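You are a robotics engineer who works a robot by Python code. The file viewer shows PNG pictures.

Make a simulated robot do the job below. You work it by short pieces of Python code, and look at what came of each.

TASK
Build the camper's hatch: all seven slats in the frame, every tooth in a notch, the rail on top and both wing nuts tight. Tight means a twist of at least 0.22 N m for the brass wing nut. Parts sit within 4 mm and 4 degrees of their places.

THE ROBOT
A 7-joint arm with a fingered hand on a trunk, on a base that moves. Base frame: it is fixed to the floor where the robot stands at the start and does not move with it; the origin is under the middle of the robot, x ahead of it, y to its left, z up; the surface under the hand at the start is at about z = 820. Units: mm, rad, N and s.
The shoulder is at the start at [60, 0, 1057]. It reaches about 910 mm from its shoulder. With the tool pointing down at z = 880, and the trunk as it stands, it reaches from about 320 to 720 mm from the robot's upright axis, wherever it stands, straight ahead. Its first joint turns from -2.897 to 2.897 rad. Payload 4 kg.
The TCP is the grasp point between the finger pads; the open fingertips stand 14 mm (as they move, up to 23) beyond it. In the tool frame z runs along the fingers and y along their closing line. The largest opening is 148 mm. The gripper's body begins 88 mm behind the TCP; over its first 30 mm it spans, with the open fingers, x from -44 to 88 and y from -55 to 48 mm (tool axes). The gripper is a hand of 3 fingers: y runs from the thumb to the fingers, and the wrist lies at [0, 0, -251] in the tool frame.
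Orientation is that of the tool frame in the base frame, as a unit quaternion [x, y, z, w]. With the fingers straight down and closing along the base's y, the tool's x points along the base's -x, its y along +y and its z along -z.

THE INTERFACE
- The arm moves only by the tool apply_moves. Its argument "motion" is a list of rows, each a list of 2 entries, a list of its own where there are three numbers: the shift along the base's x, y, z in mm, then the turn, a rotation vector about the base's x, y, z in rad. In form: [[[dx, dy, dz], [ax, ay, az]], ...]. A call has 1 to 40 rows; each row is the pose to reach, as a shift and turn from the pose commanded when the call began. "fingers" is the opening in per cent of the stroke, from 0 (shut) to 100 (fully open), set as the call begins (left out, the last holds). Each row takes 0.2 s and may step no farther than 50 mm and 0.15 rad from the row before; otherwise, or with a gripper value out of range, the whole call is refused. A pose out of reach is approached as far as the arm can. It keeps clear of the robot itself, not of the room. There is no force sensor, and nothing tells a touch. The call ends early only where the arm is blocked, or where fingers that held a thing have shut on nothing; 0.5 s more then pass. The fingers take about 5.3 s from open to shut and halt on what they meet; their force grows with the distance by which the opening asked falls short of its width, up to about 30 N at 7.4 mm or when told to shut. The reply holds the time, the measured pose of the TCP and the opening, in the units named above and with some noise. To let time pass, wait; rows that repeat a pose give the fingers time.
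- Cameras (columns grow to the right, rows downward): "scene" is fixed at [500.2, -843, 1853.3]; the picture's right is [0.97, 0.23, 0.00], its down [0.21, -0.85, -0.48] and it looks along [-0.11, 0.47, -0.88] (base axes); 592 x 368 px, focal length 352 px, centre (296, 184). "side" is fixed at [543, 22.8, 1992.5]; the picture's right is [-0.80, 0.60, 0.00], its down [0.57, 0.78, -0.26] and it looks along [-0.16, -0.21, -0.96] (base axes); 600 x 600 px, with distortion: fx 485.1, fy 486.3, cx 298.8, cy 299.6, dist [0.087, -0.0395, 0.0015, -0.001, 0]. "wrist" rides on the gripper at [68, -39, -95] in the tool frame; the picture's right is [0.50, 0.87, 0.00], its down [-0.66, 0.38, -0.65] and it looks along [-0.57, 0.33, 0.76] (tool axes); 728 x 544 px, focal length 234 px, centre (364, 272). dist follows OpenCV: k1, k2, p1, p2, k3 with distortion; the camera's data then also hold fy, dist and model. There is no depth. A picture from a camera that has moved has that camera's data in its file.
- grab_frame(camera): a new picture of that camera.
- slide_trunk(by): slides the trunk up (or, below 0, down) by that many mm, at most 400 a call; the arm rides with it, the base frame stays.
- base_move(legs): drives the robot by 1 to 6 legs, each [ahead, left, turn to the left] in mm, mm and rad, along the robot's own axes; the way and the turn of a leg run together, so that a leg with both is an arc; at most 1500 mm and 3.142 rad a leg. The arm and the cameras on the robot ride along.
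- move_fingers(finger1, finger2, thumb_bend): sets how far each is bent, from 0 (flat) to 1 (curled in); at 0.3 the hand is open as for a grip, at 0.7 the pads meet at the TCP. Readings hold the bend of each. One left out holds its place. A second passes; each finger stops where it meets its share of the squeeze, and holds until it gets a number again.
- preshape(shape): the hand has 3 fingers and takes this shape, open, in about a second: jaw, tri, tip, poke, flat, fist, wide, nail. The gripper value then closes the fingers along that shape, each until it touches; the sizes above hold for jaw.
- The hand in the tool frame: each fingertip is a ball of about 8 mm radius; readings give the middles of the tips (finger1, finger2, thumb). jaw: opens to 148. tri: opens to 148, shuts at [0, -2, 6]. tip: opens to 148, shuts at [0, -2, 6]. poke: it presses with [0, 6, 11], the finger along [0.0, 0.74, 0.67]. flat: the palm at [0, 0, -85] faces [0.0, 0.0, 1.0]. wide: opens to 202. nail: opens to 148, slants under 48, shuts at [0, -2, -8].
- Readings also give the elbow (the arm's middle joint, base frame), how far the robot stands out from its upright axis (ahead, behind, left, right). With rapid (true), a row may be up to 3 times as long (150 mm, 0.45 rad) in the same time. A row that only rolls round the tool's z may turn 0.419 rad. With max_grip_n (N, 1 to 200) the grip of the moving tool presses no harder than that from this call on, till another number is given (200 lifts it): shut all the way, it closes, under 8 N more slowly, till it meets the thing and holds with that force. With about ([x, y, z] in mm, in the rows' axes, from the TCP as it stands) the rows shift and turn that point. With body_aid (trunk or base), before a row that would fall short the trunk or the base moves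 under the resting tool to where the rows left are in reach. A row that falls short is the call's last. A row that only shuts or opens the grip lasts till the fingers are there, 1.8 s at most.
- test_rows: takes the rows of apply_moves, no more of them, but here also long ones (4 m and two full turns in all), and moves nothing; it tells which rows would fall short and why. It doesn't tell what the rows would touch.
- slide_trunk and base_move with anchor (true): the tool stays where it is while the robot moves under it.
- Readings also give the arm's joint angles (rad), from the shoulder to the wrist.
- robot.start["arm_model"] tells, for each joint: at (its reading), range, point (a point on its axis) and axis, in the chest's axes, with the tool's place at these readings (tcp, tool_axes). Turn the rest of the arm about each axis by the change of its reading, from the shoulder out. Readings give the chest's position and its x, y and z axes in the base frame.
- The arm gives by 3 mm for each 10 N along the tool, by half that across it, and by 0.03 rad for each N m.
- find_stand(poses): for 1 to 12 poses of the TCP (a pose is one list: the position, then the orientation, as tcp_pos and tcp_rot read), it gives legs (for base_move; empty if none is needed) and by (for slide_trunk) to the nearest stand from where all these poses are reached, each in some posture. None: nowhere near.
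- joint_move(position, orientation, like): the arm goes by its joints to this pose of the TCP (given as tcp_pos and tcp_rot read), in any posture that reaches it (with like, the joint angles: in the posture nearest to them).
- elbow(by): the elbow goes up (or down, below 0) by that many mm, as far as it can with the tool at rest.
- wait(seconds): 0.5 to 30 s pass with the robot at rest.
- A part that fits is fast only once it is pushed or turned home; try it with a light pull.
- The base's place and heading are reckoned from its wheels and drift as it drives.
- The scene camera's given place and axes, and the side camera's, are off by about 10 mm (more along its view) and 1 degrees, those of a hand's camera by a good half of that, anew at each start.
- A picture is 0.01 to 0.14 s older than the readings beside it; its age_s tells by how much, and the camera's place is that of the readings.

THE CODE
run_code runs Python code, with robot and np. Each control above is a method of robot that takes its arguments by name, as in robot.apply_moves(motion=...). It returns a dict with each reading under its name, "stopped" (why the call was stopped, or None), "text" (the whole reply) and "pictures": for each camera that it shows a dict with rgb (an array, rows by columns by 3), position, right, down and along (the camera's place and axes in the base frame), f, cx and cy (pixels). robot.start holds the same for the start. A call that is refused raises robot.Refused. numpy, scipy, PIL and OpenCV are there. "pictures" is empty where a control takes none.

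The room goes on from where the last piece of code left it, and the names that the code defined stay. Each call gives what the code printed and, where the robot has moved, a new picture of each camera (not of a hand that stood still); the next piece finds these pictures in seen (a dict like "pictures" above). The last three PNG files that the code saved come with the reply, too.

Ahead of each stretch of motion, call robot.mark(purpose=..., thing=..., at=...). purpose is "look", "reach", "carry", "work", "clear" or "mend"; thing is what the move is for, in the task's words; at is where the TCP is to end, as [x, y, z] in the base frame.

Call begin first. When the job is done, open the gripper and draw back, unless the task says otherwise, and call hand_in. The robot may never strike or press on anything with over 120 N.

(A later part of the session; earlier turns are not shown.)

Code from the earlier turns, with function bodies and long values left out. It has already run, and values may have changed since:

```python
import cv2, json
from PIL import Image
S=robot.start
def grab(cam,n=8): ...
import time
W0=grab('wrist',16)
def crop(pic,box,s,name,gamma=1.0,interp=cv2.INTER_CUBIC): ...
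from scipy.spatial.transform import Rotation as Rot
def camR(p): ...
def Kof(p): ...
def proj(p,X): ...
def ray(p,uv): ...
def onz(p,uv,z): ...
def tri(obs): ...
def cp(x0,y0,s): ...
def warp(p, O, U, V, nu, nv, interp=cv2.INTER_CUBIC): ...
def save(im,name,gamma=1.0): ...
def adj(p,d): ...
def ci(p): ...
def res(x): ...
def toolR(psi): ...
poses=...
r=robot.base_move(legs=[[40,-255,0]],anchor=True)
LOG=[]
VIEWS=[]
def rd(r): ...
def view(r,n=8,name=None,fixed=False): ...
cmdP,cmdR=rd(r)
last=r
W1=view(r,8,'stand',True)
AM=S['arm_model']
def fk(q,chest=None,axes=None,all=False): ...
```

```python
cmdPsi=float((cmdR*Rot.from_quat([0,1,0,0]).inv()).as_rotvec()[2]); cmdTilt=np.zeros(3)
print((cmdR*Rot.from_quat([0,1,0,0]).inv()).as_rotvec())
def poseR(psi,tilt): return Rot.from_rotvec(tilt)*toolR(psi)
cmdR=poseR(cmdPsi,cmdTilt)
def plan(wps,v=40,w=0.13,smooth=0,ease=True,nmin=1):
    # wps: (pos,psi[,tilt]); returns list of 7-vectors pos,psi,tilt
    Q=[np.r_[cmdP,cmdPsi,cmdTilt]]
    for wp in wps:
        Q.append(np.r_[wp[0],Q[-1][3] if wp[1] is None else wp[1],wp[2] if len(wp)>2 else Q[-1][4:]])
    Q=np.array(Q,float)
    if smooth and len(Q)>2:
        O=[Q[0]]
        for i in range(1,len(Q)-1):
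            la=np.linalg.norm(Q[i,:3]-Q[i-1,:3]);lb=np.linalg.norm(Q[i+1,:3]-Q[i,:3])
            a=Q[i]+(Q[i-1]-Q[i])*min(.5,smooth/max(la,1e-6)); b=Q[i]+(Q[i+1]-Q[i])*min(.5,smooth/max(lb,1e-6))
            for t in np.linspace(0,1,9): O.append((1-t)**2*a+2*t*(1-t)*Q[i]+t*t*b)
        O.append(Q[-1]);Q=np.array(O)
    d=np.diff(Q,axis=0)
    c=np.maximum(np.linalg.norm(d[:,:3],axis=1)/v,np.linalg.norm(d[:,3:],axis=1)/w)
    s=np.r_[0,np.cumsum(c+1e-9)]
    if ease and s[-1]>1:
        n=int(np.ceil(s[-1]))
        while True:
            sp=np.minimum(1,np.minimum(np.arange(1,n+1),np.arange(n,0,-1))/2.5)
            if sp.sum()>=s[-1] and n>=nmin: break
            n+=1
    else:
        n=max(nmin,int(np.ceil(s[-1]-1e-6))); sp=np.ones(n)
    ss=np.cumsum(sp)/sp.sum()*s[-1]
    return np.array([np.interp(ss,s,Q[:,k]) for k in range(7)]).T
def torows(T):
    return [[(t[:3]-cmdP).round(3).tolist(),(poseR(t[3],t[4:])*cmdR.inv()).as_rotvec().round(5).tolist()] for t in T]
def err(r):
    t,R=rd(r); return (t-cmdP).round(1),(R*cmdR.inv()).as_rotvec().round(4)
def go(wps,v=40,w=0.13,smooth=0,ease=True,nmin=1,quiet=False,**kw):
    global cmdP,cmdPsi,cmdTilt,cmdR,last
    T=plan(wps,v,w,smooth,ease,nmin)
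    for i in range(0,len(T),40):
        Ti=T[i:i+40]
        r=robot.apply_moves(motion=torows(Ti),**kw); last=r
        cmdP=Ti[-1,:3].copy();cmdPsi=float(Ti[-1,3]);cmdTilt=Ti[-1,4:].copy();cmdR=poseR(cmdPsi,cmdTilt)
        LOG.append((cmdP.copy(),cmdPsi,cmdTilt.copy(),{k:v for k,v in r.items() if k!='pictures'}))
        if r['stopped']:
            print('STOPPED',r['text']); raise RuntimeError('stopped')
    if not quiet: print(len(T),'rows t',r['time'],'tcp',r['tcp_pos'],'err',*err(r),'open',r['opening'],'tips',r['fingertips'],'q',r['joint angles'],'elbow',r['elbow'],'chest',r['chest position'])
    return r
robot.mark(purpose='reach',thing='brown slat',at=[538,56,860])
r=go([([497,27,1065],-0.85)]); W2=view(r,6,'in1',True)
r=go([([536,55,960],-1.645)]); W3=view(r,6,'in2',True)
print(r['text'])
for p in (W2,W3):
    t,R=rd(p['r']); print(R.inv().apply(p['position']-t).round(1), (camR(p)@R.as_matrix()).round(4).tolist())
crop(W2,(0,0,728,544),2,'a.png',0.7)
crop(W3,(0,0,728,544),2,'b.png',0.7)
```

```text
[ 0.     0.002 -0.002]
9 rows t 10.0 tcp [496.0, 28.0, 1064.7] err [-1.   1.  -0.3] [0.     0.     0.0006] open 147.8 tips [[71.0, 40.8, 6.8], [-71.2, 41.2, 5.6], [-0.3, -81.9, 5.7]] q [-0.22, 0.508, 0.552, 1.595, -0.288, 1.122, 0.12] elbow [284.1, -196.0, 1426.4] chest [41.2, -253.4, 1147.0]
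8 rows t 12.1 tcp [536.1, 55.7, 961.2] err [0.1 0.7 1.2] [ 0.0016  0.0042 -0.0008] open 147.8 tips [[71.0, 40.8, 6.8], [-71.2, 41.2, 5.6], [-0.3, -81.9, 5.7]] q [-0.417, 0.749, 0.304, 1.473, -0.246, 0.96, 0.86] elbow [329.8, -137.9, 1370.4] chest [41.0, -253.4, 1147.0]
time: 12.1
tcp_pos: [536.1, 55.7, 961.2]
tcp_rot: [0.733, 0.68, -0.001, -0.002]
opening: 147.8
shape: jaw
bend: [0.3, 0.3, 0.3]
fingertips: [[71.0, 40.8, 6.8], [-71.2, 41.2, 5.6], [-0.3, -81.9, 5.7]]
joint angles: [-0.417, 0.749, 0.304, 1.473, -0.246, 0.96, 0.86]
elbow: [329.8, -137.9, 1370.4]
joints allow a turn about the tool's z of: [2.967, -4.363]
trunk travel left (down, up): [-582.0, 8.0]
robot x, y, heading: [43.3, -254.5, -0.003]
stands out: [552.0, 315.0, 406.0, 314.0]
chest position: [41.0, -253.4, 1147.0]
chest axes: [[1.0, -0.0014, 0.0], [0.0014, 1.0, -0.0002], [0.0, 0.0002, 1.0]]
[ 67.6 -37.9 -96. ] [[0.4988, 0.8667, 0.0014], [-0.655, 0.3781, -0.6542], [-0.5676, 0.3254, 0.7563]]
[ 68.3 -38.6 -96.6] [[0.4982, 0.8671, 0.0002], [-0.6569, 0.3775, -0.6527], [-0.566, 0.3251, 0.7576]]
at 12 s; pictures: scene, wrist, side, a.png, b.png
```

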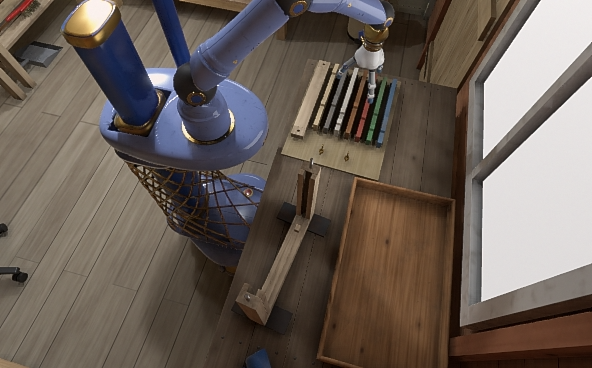

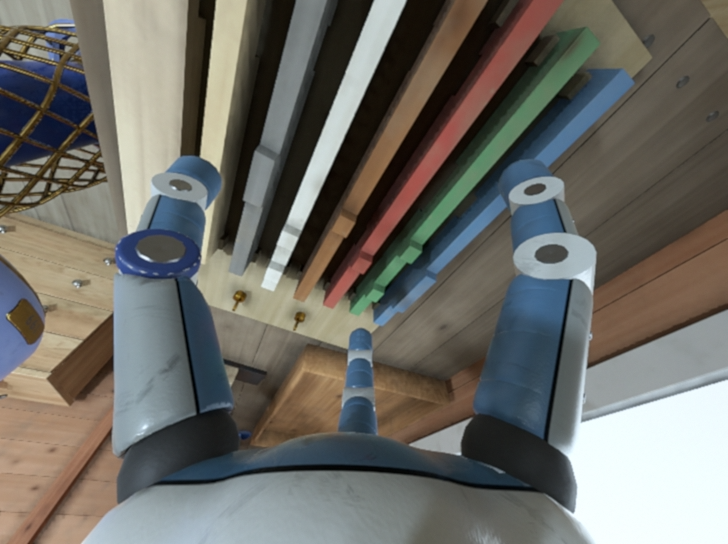

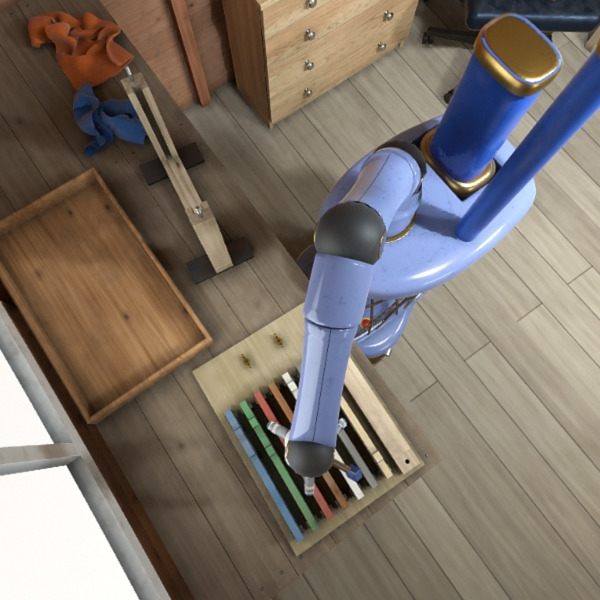

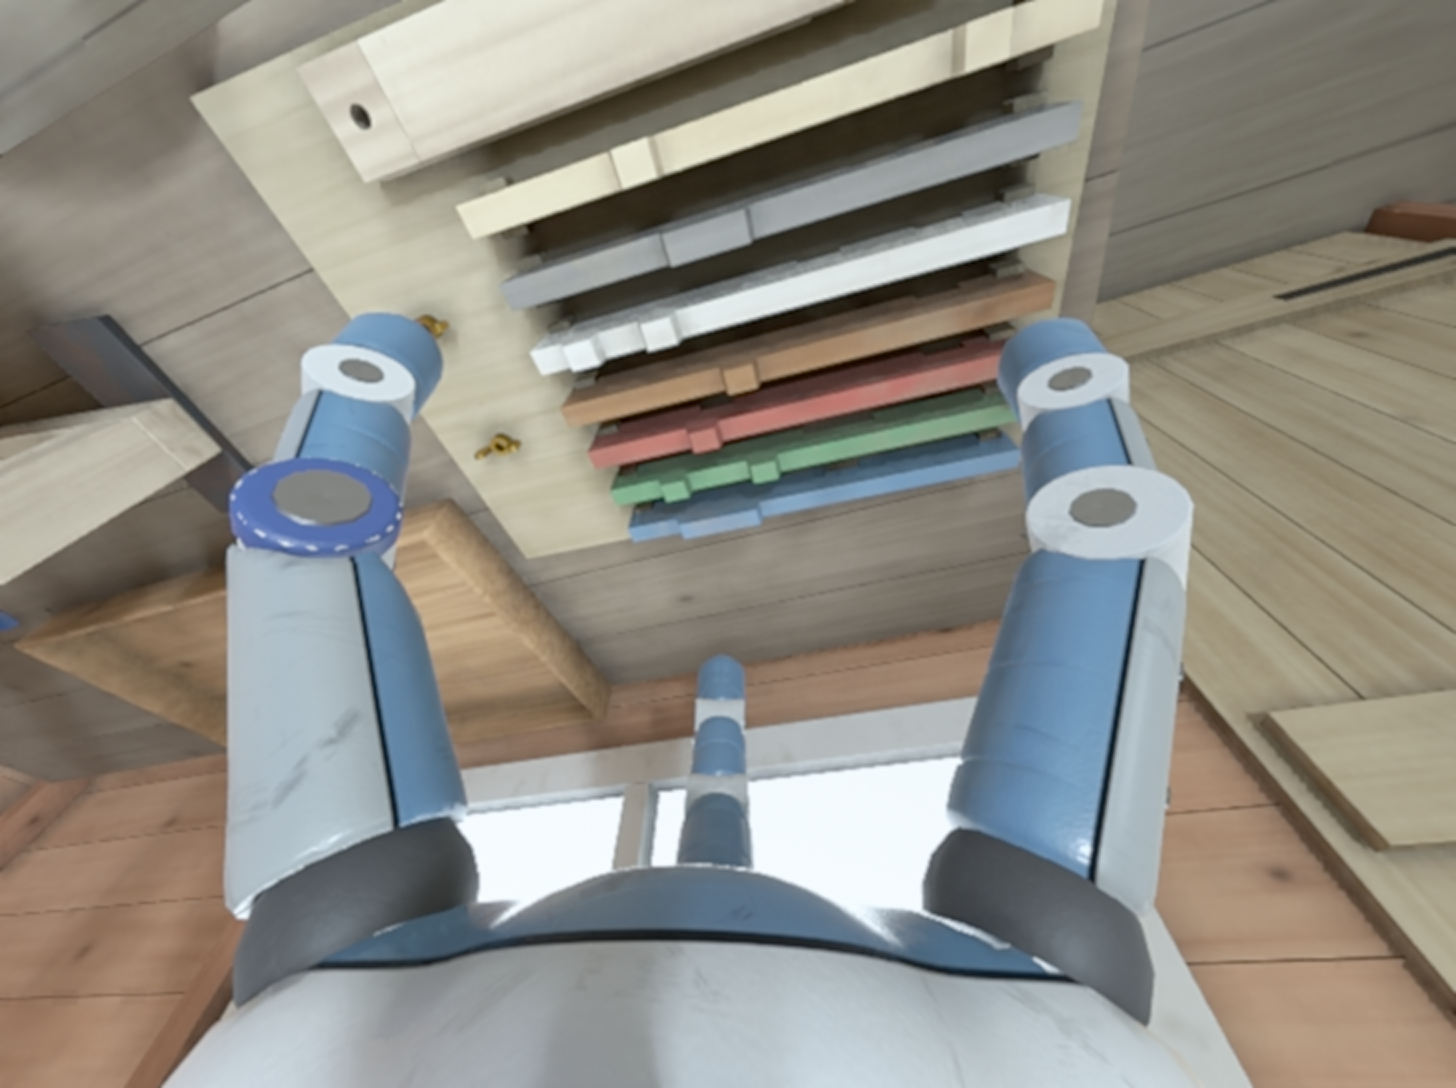

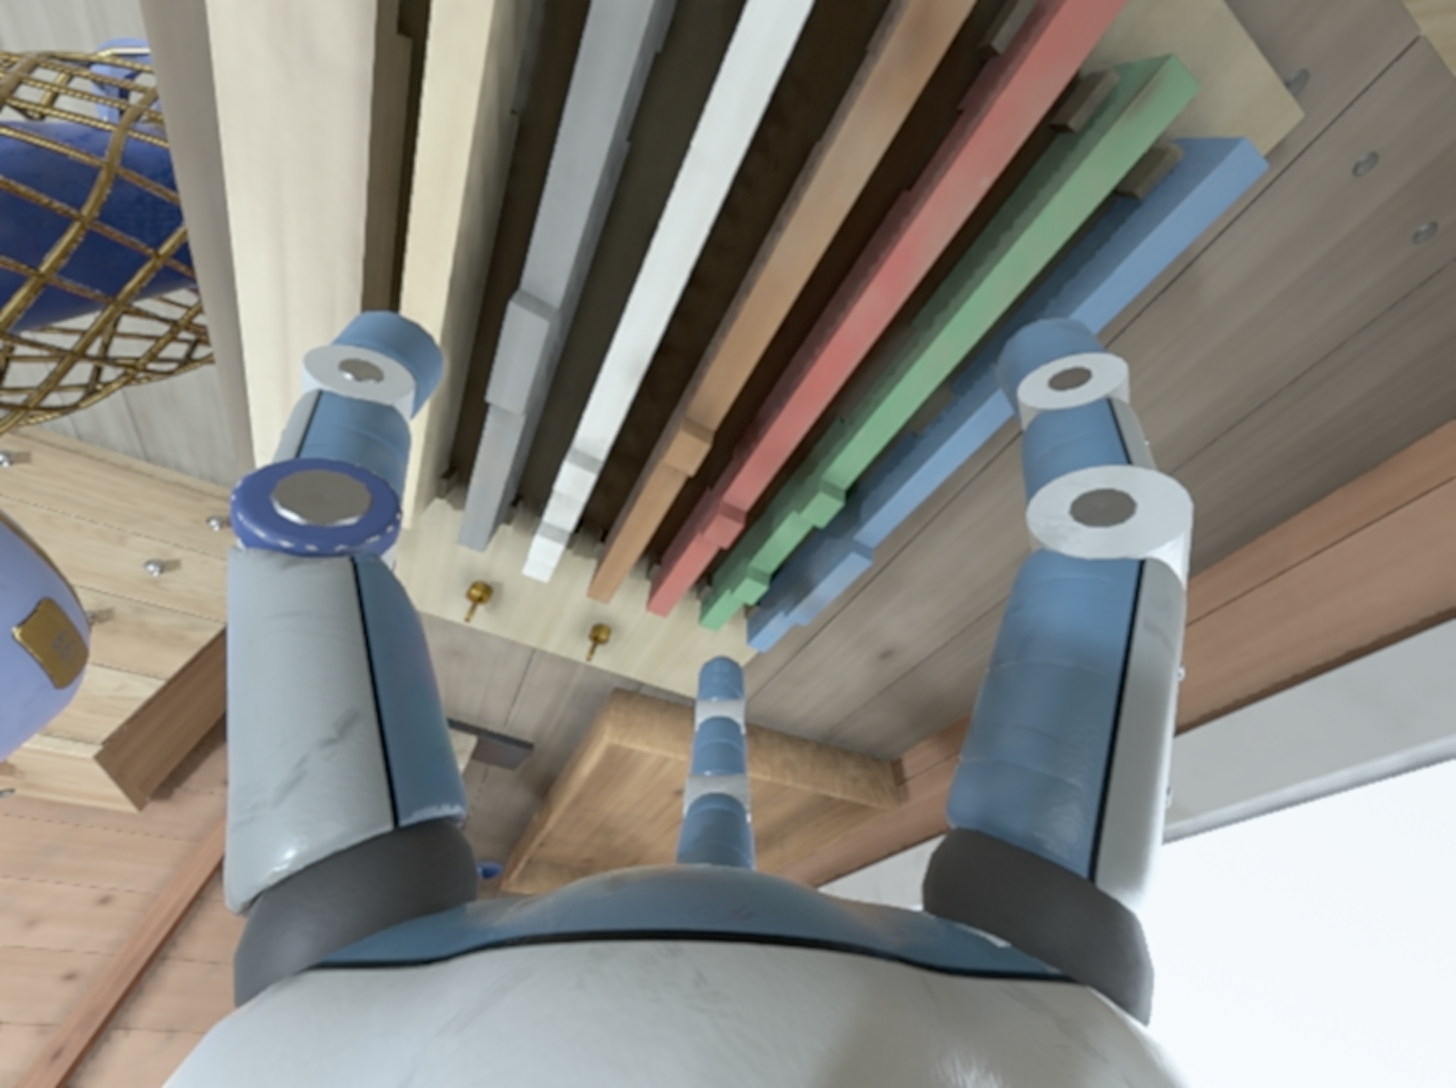

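```python
RC0=np.array([[0.4995,0.8663,0.001],[-0.6545,0.378,-0.6546],[-0.5676,0.326,0.756]]);U_,_,V_=np.linalg.svd(RC0);RC0=U_@V_
TC0=np.array([67.7,-38.8,-95.8])
def wcam(p,he,dv=np.zeros(6)):
    t,R=rd(p['r']); t=t+dv[:3]; R=(Rot.from_rotvec(dv[3:])*R).as_matrix()
    M=(R@Rot.from_rotvec(he[3:6]).as_matrix()@RC0.T).T
    q=dict(p); q['position']=t+R@(TC0+he[:3]); q['right'],q['down'],q['along']=M
    if len(he)>6: q['f']=234.0+he[6]
    return q
crop(W1,(200,0,560,300),4,'a.png',0.7)
crop(W2,(210,0,570,300),4,'b.png',0.7)
crop(W3,(200,180,440,380),6,'c.png',0.7)
```

```text
at 12 s; pictures: a.png, b.png, c.png
```

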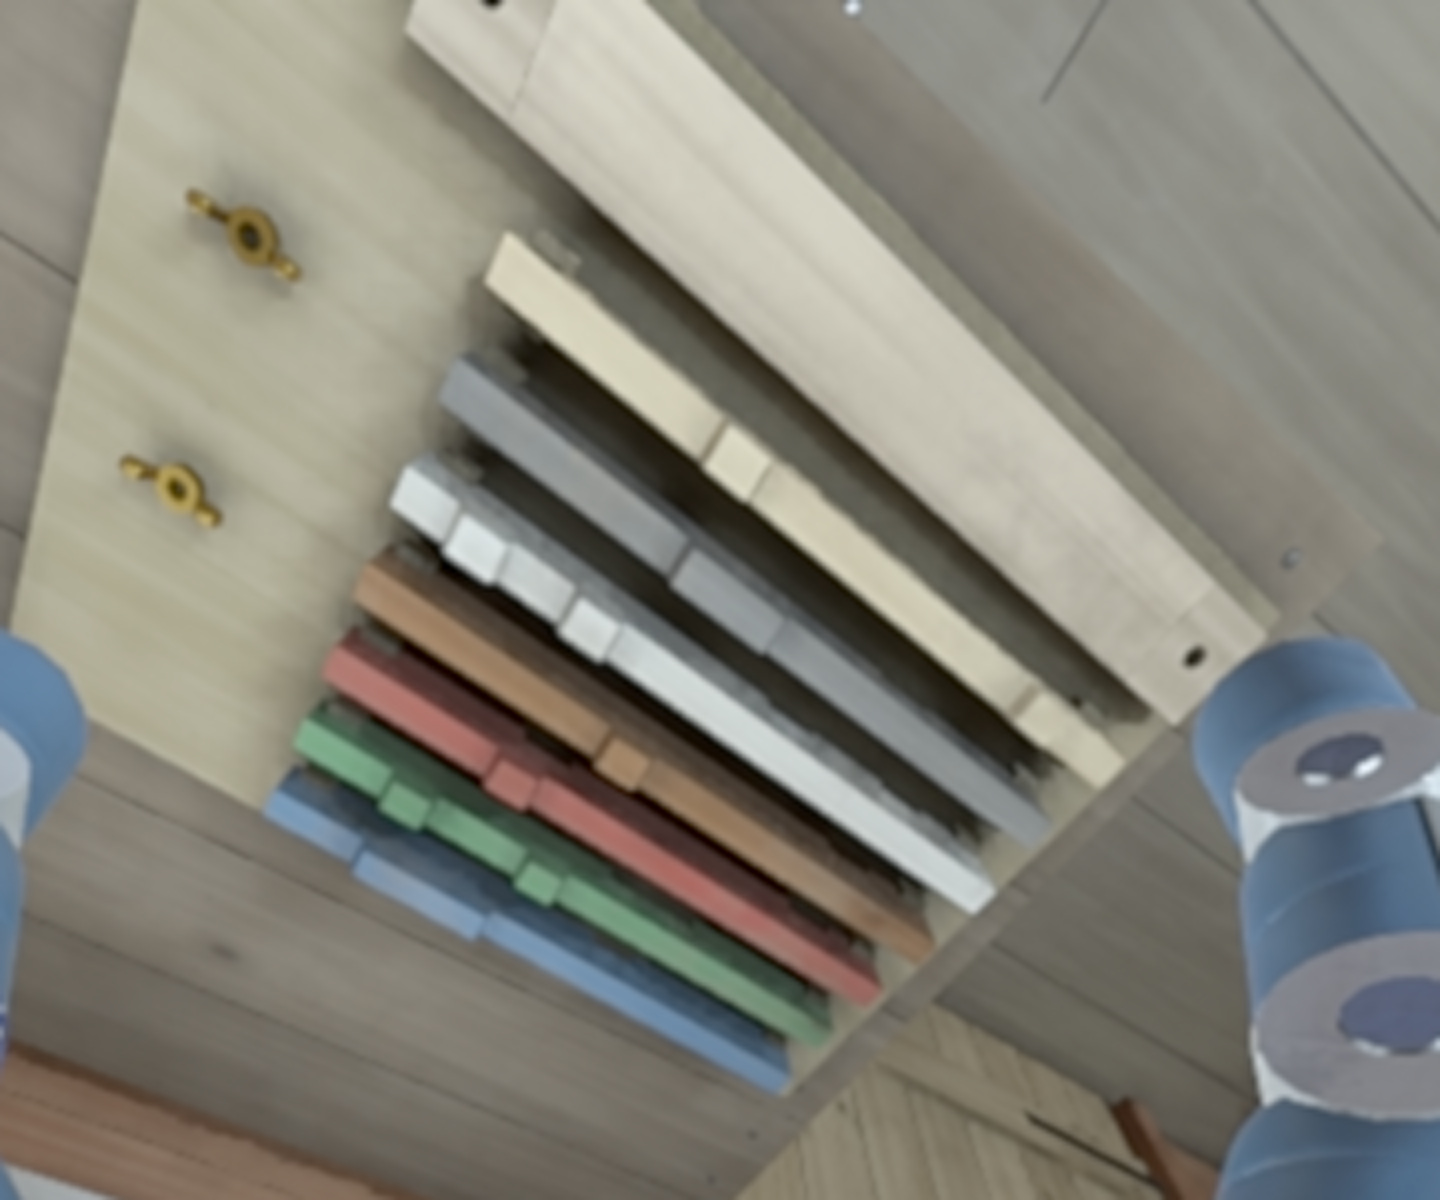

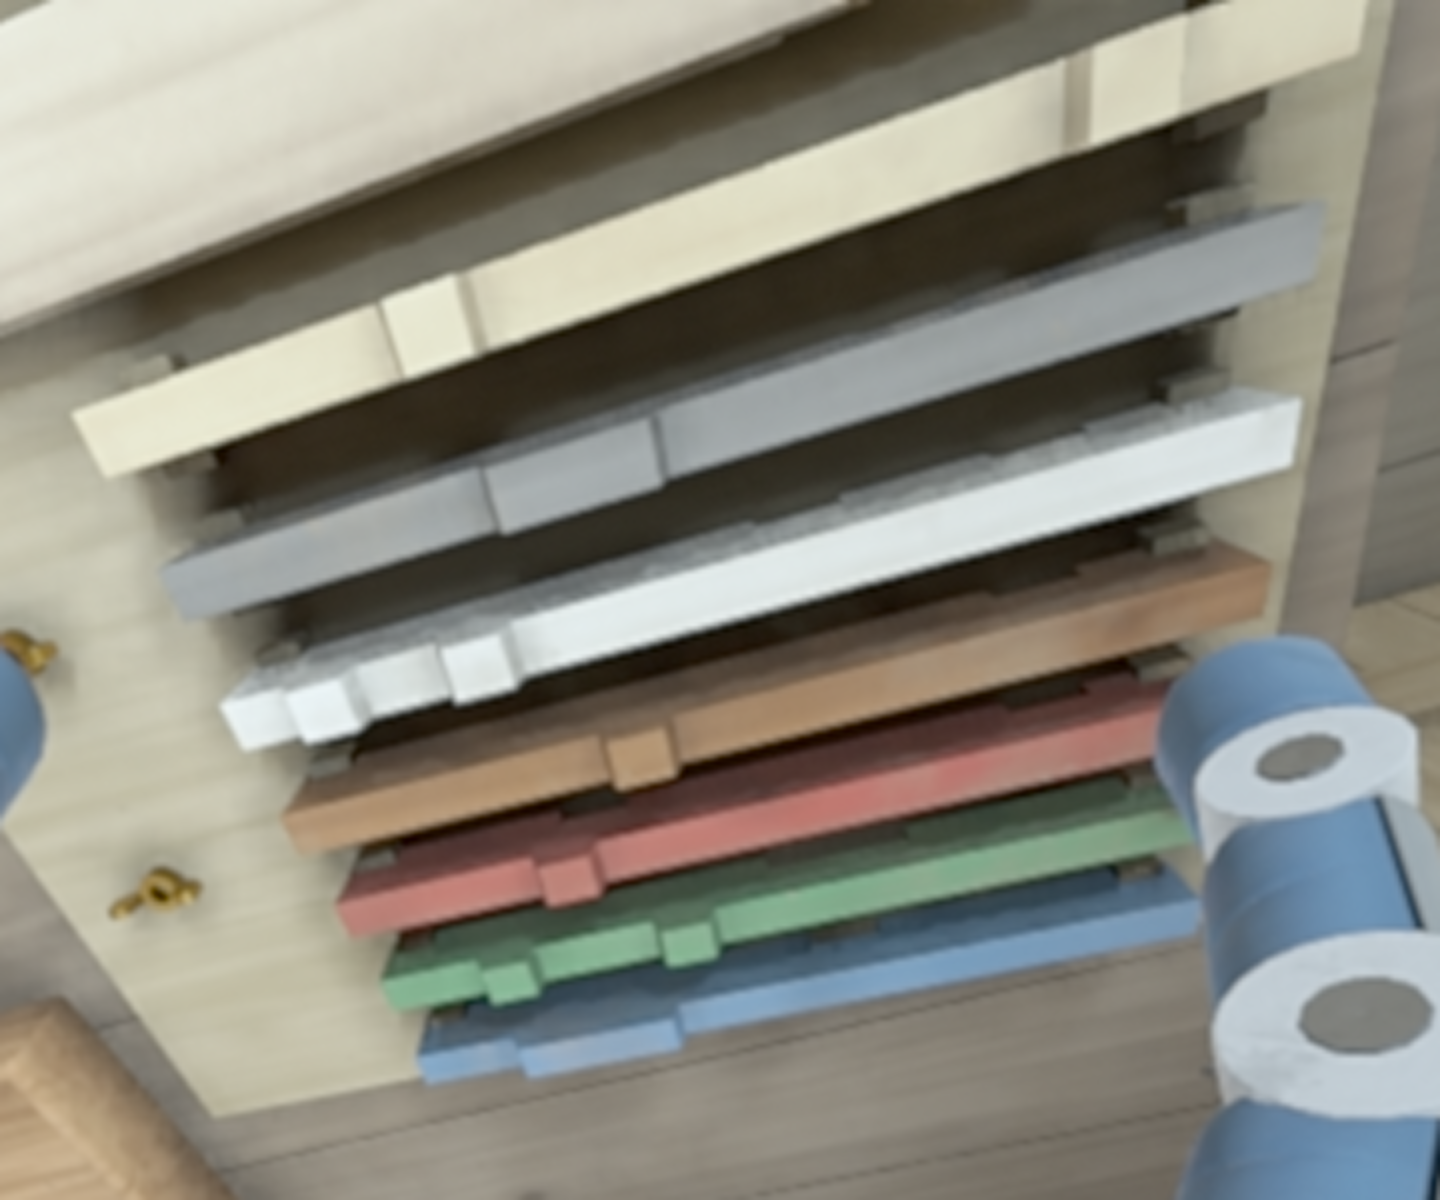

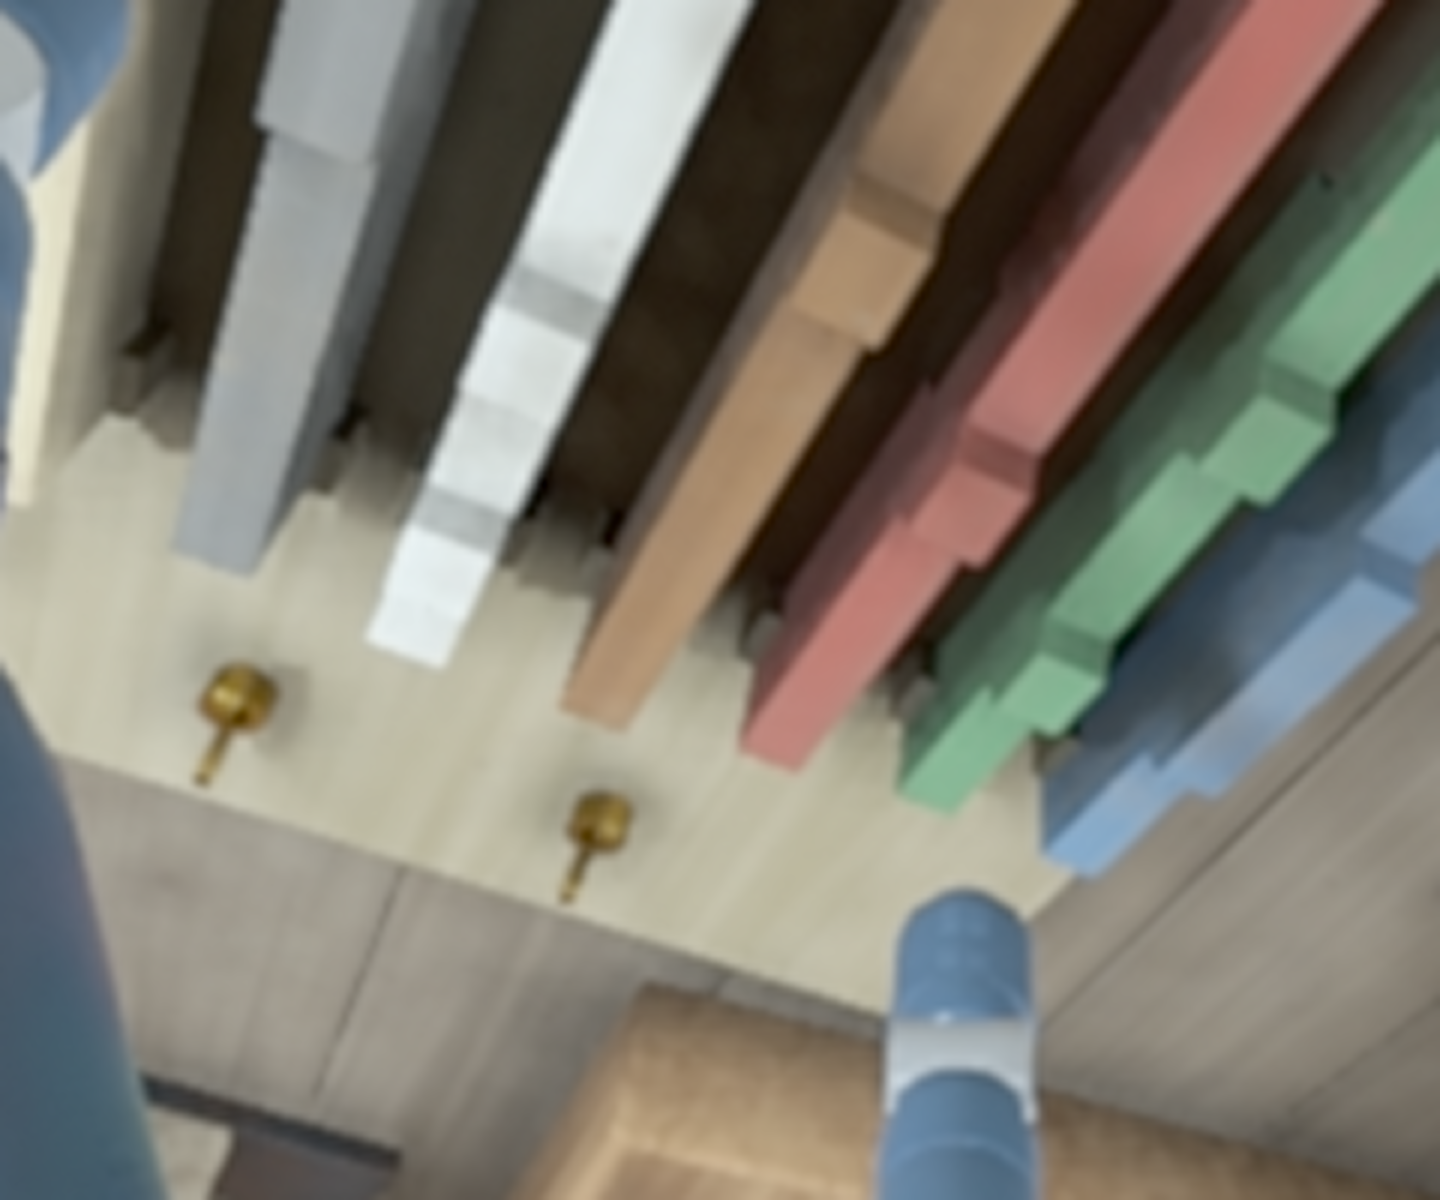

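```python
SL=['cream','grey','white','brown','red','green','blue']
PR={}  # parameter -> value
PRI={} # parameter -> (mean,sigma)
def addp(k,v,s,m=None): PR[k]=float(v); PRI[k]=(float(v) if m is None else m,s)
for i,k in enumerate(SL):
    addp(k+'.x',421+37.4*i,30);addp(k+'.y',62-2.7*i,30);addp(k+'.z',866,30);addp(k+'.th',0,0.002)
addp('rack.th',-0.075,.1);addp('L',300,30);addp('T',14,3)
addp('rail.x',369,30);addp('rail.y',50,30);addp('rail.z',850,30);addp('rail.th',0,.02);addp('RL',356,30);addp('RW',44,10);addp('HS',328,20)
addp('board.x',500,50);addp('board.y',0,50);addp('board.z',826,30);addp('board.th',0,0.0005);addp('BL',450,50);addp('BW',335,50)
for i in range(6): addp('he%d'%i,0,6 if i<3 else 0.012)
addp('he6',0,0.5)
def org(o,P): 
    th=P[o+'.th']+(0 if o=='frame' else P['rack.th'])
    return np.array([P[o+'.x'],P[o+'.y'],P[o+'.z']]),np.array([[-np.sin(th),np.cos(th),0],[np.cos(th),np.sin(th),0],[0,0,1]])
def loc(o,abz,P=None):
    c,M=org(o,P or PR); return c+np.asarray(abz,float)@M
def corner(o,sa,sb):
    d={'rail':('RL','RW'),'board':('BL','BW')}.get(o,('L','T'))
    return lambda P: loc(o,[sa*P[d[0]]/2,sb*P[d[1]]/2,0],P)
def hole(sa): return lambda P: loc('rail',[sa*P['HS']/2,0,0],P)
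CAM={}
def addview(p,st=0.7,sr=0.002):
    n=p['name'];CAM[n]=p
    for i in range(6): addp('%s.d%d'%(n,i),0,st if i<3 else sr)
def getcam(n,P=None):
    P=P or PR; d=np.array([P['%s.d%d'%(n,i)] for i in range(6)])
    if n in('side','scene'): return adj(CAM[n],d)
    return wcam(CAM[n],np.array([P['he%d'%i] for i in range(7)]),d)
def HE(): return np.array([PR['he%d'%i] for i in range(7)])
for p in (W1,W2,W3): addview(p)
OBS=[] # (view, fn, uv, sigma,label)
def addc(v,f,o,lst,s=0.4):
    for (sa,sb),q in zip([(-1,-1),(-1,1),(1,-1),(1,1)],lst):
        if q is not None: OBS.append((v,corner(o,sa,sb),f(*q),s,(o,sa,sb)))
f=cp(200,0,4)
for o,l in {'cream':[(508,232),(484,279),(1123,762),(1098,789)],'grey':[(459,359),(438,399),(1049,822),(1029,845)],'white':[(409,466),(389,506),(995,891),(974,914)],'brown':[(370,566),(354,598),(935,943),(917,963)],'red':[(336,649),(322,677),(881,989),(865,1007)],'green':[(306,722),(293,748),(832,1031),(817,1047)],'blue':[(275,790),(263,813),(790,1078),(776,1093)],'rail':[None,(405,31),None,(1174,725)]}.items(): addc('stand',f,o,l)
OBS.append(('stand',hole(1),f(1194,657),.4,'holeB'))
f=cp(210,0,4)
for o,l in {'cream':[(72,413),(108,478),None,(1357,52)],'grey':[(161,572),(189,620),(1326,204),(1318,277)],'white':[(220,707),(245,751),(1302,400),(1294,466)],'brown':[(283,818),(304,854),(1270,566),(1265,616)],'red':[(338,905),(356,936),None,None],'green':[(384,982),(399,1009),None,None],'blue':[(417,1058),(430,1083),None,None],'board':[None,(216,1118),None,None]}.items(): addc('in1',f,o,l)
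f=cp(0,0,2)
addc('in1',f,'rail',[(298,66),(365,182),None,None],.6);addc('in1',f,'board',[(191,96),None,None,None],.6);OBS.append(('in1',hole(-1),f(360.5,116),.5,'holeA'))
addc('in2',f,'green',[None,None,(1174,54),(1201,88)],.6);addc('in2',f,'blue',[None,None,(1246,138),(1269,166)],.6);addc('in2',f,'board',[None,None,None,(1306,115)],.6)
f=cp(200,180,6)
for o,l in {'cream':[None,(30,508),None,None],'grey':[(170,549),(251,577),None,None],'white':[(365,640),(442,669),None,None],'brown':[(559,707),(624,732),None,None],'red':[(739,750),(797,773),None,None],'green':[(899,794),(950,814),None,None],'blue':[(1044,857),(1092,877),None,None]}.items(): addc('in2',f,o,l)
EDG=[] # (view, fnA, fnB, pixel points Nx2, sigma,label)
EXTRA=[]
def resid(P,detail=False):
    cs={}; 
    def gc(v):
        if v not in cs:
            c=getcam(v,P); cs[v]=c
        return cs[v]
    r=[]
    for v,fn,uv,s,l in OBS:
        e=proj(gc(v),fn(P))[0]-uv; r.append(e/s)
        if detail and np.abs(e).max()>2.2*s: print('pt',v,l,e.round(2))
    for v,fa,fb,nn,s,l in EDG:
        c=gc(v);M=np.array([c['right'],c['down'],c['along']]);A=M@(fa(P)-c['position']);B=M@(fb(P)-c['position'])
        n=np.array([A[1]*B[2]-A[2]*B[1],A[2]*B[0]-A[0]*B[2],A[0]*B[1]-A[1]*B[0]]);n/=np.hypot(n[0],n[1])
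        k=CAM[v]['f']/c['f']
        e=(nn*k@n[:2]+n[2])*c['f']; r.append(e/s)
        if detail and np.abs(e).max()>2.5*s: print('edge',v,l,e.round(2))
    for fn in EXTRA: r.append(np.atleast_1d(fn(P)))
    return np.concatenate(r)
def solve(keys=None,detail=True,nfev=15):
    keys=keys or list(PR); m=np.array([PRI[k][0] for k in keys]);sg=np.array([PRI[k][1] for k in keys])
    def F(x):
        P=dict(PR);P.update(zip(keys,m+sg*x)); r=resid(P)
        r=np.sign(r)*np.sqrt(8*np.log1p(r*r/8))
        return np.r_[r,x]
    x=(np.array([PR[k] for k in keys])-m)/sg
    for it in range(nfev):
        r0=F(x);J=np.array([(F(x+1e-5*e)-r0)/1e-5 for e in np.eye(len(x))]).T
        dx=-np.linalg.solve(J.T@J,J.T@r0);a=1
        while a>0.01 and (F(x+a*dx)**2).sum()>(r0**2).sum(): a/=2
        x=x+a*dx
        if (r0**2).sum()-(F(x)**2).sum()<0.05: break
    PR.update(zip(keys,m+sg*x)); global SIG; SIG=dict(zip(keys,sg*np.sqrt(np.diag(np.linalg.inv(J.T@J)))))
    print('chi2',(F(x)**2).sum().round(1),'n',len(r0)-len(x),'it',it)
    if detail: resid(PR,True)
def show(pref=None):
    print(', '.join('%s=%.*f(%.*f)'%(k,4 if PRI[k][1]<.2 else 1,PR[k],4 if PRI[k][1]<.2 else 1,SIG.get(k,0)) for k in PR if pref is None or k.startswith(pref)))
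# first pass with soft weights
O_=OBS[:];OBS[:]=[(v,fn,uv,s*10,l) for v,fn,uv,s,l in O_];solve(detail=False);OBS[:]=O_
t=time.time();solve();show();print(time.time()-t)
```

```text
chi2 2.2 n 150 it 3
chi2 107.3 n 150 it 2
pt stand ('cream', 1, 1) [-0.4  -0.93]
pt stand ('grey', 1, -1) [1.   0.56]
pt in1 ('grey', 1, 1) [-1.12  0.54]
pt in2 ('cream', -1, 1) [-0.99  0.08]
cream.x=420.2(1.3), cream.y=60.9(1.6), cream.z=865.9(5.3), cream.th=-0.0005(0.0013), grey.x=457.9(1.2), grey.y=58.7(1.3), grey.z=863.1(5.3), grey.th=0.0005(0.0012), white.x=495.5(1.2), white.y=56.0(1.1), white.z=868.6(5.3), white.th=-0.0001(0.0012), brown.x=533.4(1.1), brown.y=53.5(1.0), brown.z=867.0(5.3), brown.th=-0.0002(0.0013), red.x=571.1(1.2), red.y=51.2(1.2), red.z=861.5(5.3), red.th=0.0004(0.0016), green.x=609.1(1.2), green.y=48.5(1.4), green.z=857.2(5.3), green.th=-0.0000(0.0014), blue.x=646.0(1.3), blue.y=45.6(1.7), blue.z=860.1(5.3), blue.th=0.0003(0.0014), rack.th=-0.0688(0.0113), L=303.4(1.7), T=14.0(0.2), rail.x=367.9(1.4), rail.y=48.1(2.1), rail.z=850.4(5.6), rail.th=-0.0008(0.0019), RL=366.6(2.6), RW=44.4(0.6), HS=333.2(2.8), board.x=500.9(5.1), board.y=6.3(4.3), board.z=828.5(21.4), board.th=-0.0000(0.0005), BL=454.6(27.4), BW=337.0(21.7), he0=1.4(1.6), he1=2.0(1.9), he2=-0.7(5.2), he3=0.0085(0.0030), he4=-0.0077(0.0029), he5=-0.0029(0.0111), he6=-0.1(0.5), stand.d0=0.0(0.7), stand.d1=0.2(0.7), stand.d2=-0.1(0.6), stand.d3=0.0018(0.0018), stand.d4=-0.0002(0.0018), stand.d5=0.0007(0.0014), in1.d0=-0.2(0.5), in1.d1=-0.2(0.5), in1.d2=-0.0(0.5), in1.d3=-0.0009(0.0017), in1.d4=0.0004(0.0017), in1.d5=0.0002(0.0014), in2.d0=0.2(0.6), in2.d1=0.1(0.6), in2.d2=0.1(0.6), in2.d3=0.0004(0.0018), in2.d4=0.0012(0.0019), in2.d5=-0.0008(0.0016)
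0.45487070083618164
at 12 s; pictures: none, as the robot has not moved
```

```python
def toolcam(P=None):
    P=P or PR; he=np.array([P['he%d'%i] for i in range(7)])
    M=(Rot.from_rotvec(he[3:6]).as_matrix()@RC0.T).T
    return dict(position=TC0+he[:3],right=M[0],down=M[1],along=M[2],f=234+he[6],cx=364.,cy=272.)
def sph(c,X,r):
    d=X-c['position'];D=np.linalg.norm(d);d=d/D;u=np.cross(d,[0.3,0.5,0.1]);u/=np.linalg.norm(u);v=np.cross(d,u)
    a=np.linspace(0,2*np.pi,40);s=r/D
    return c['position']+D*(np.sqrt(1-s*s)*d+s*(np.cos(a)[:,None]*u+np.sin(a)[:,None]*v))
def over(pic,c,polys,box,s,name=None,gamma=0.7,col=(255,0,0),dots=None):
    x0,y0,x1,y1=box
    im=np.ascontiguousarray(np.asarray(pic['rgb'])[y0:y1,x0:x1]).astype(np.float32)
    im=np.clip(cv2.resize(255*(np.clip(im,0,255)/255)**gamma,None,fx=s,fy=s,interpolation=cv2.INTER_CUBIC),0,255).astype(np.uint8)
    for X in polys:
        X=np.atleast_2d(np.asarray(X,float))
        if ((X-c['position'])@c['along']).min()<3: continue
        uv=(proj(c,X)-[x0,y0])*s-0.5
        if len(uv)==1: cv2.drawMarker(im,tuple(int(round(a)) for a in uv[0]),col,cv2.MARKER_CROSS,12,1)
        else: cv2.polylines(im,[np.round(np.clip(uv,-1e5,1e5)*16).astype(np.int32)],False,col,1,cv2.LINE_AA,4)
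    if dots is not None:
        for d in dots: cv2.circle(im,tuple(int(round(a)) for a in (np.array(d)-[x0,y0])*s-0.5),1,(0,255,0),-1)
    if name: Image.fromarray(im).save(name)
    return im
tc=toolcam();pl=[sph(tc,np.array(t),8) for t in last['fingertips']]
ims=[over(W1,tc,pl,b,5) for b in((110,140,240,300),(296,300,426,460),(480,140,610,300))]
Image.fromarray(np.hstack(ims)).save('a.png')
crop(W3['SC'],(320,0,420,120),10,'b.png',0.7)
```

```text
at 12 s; pictures: a.png, b.png
```

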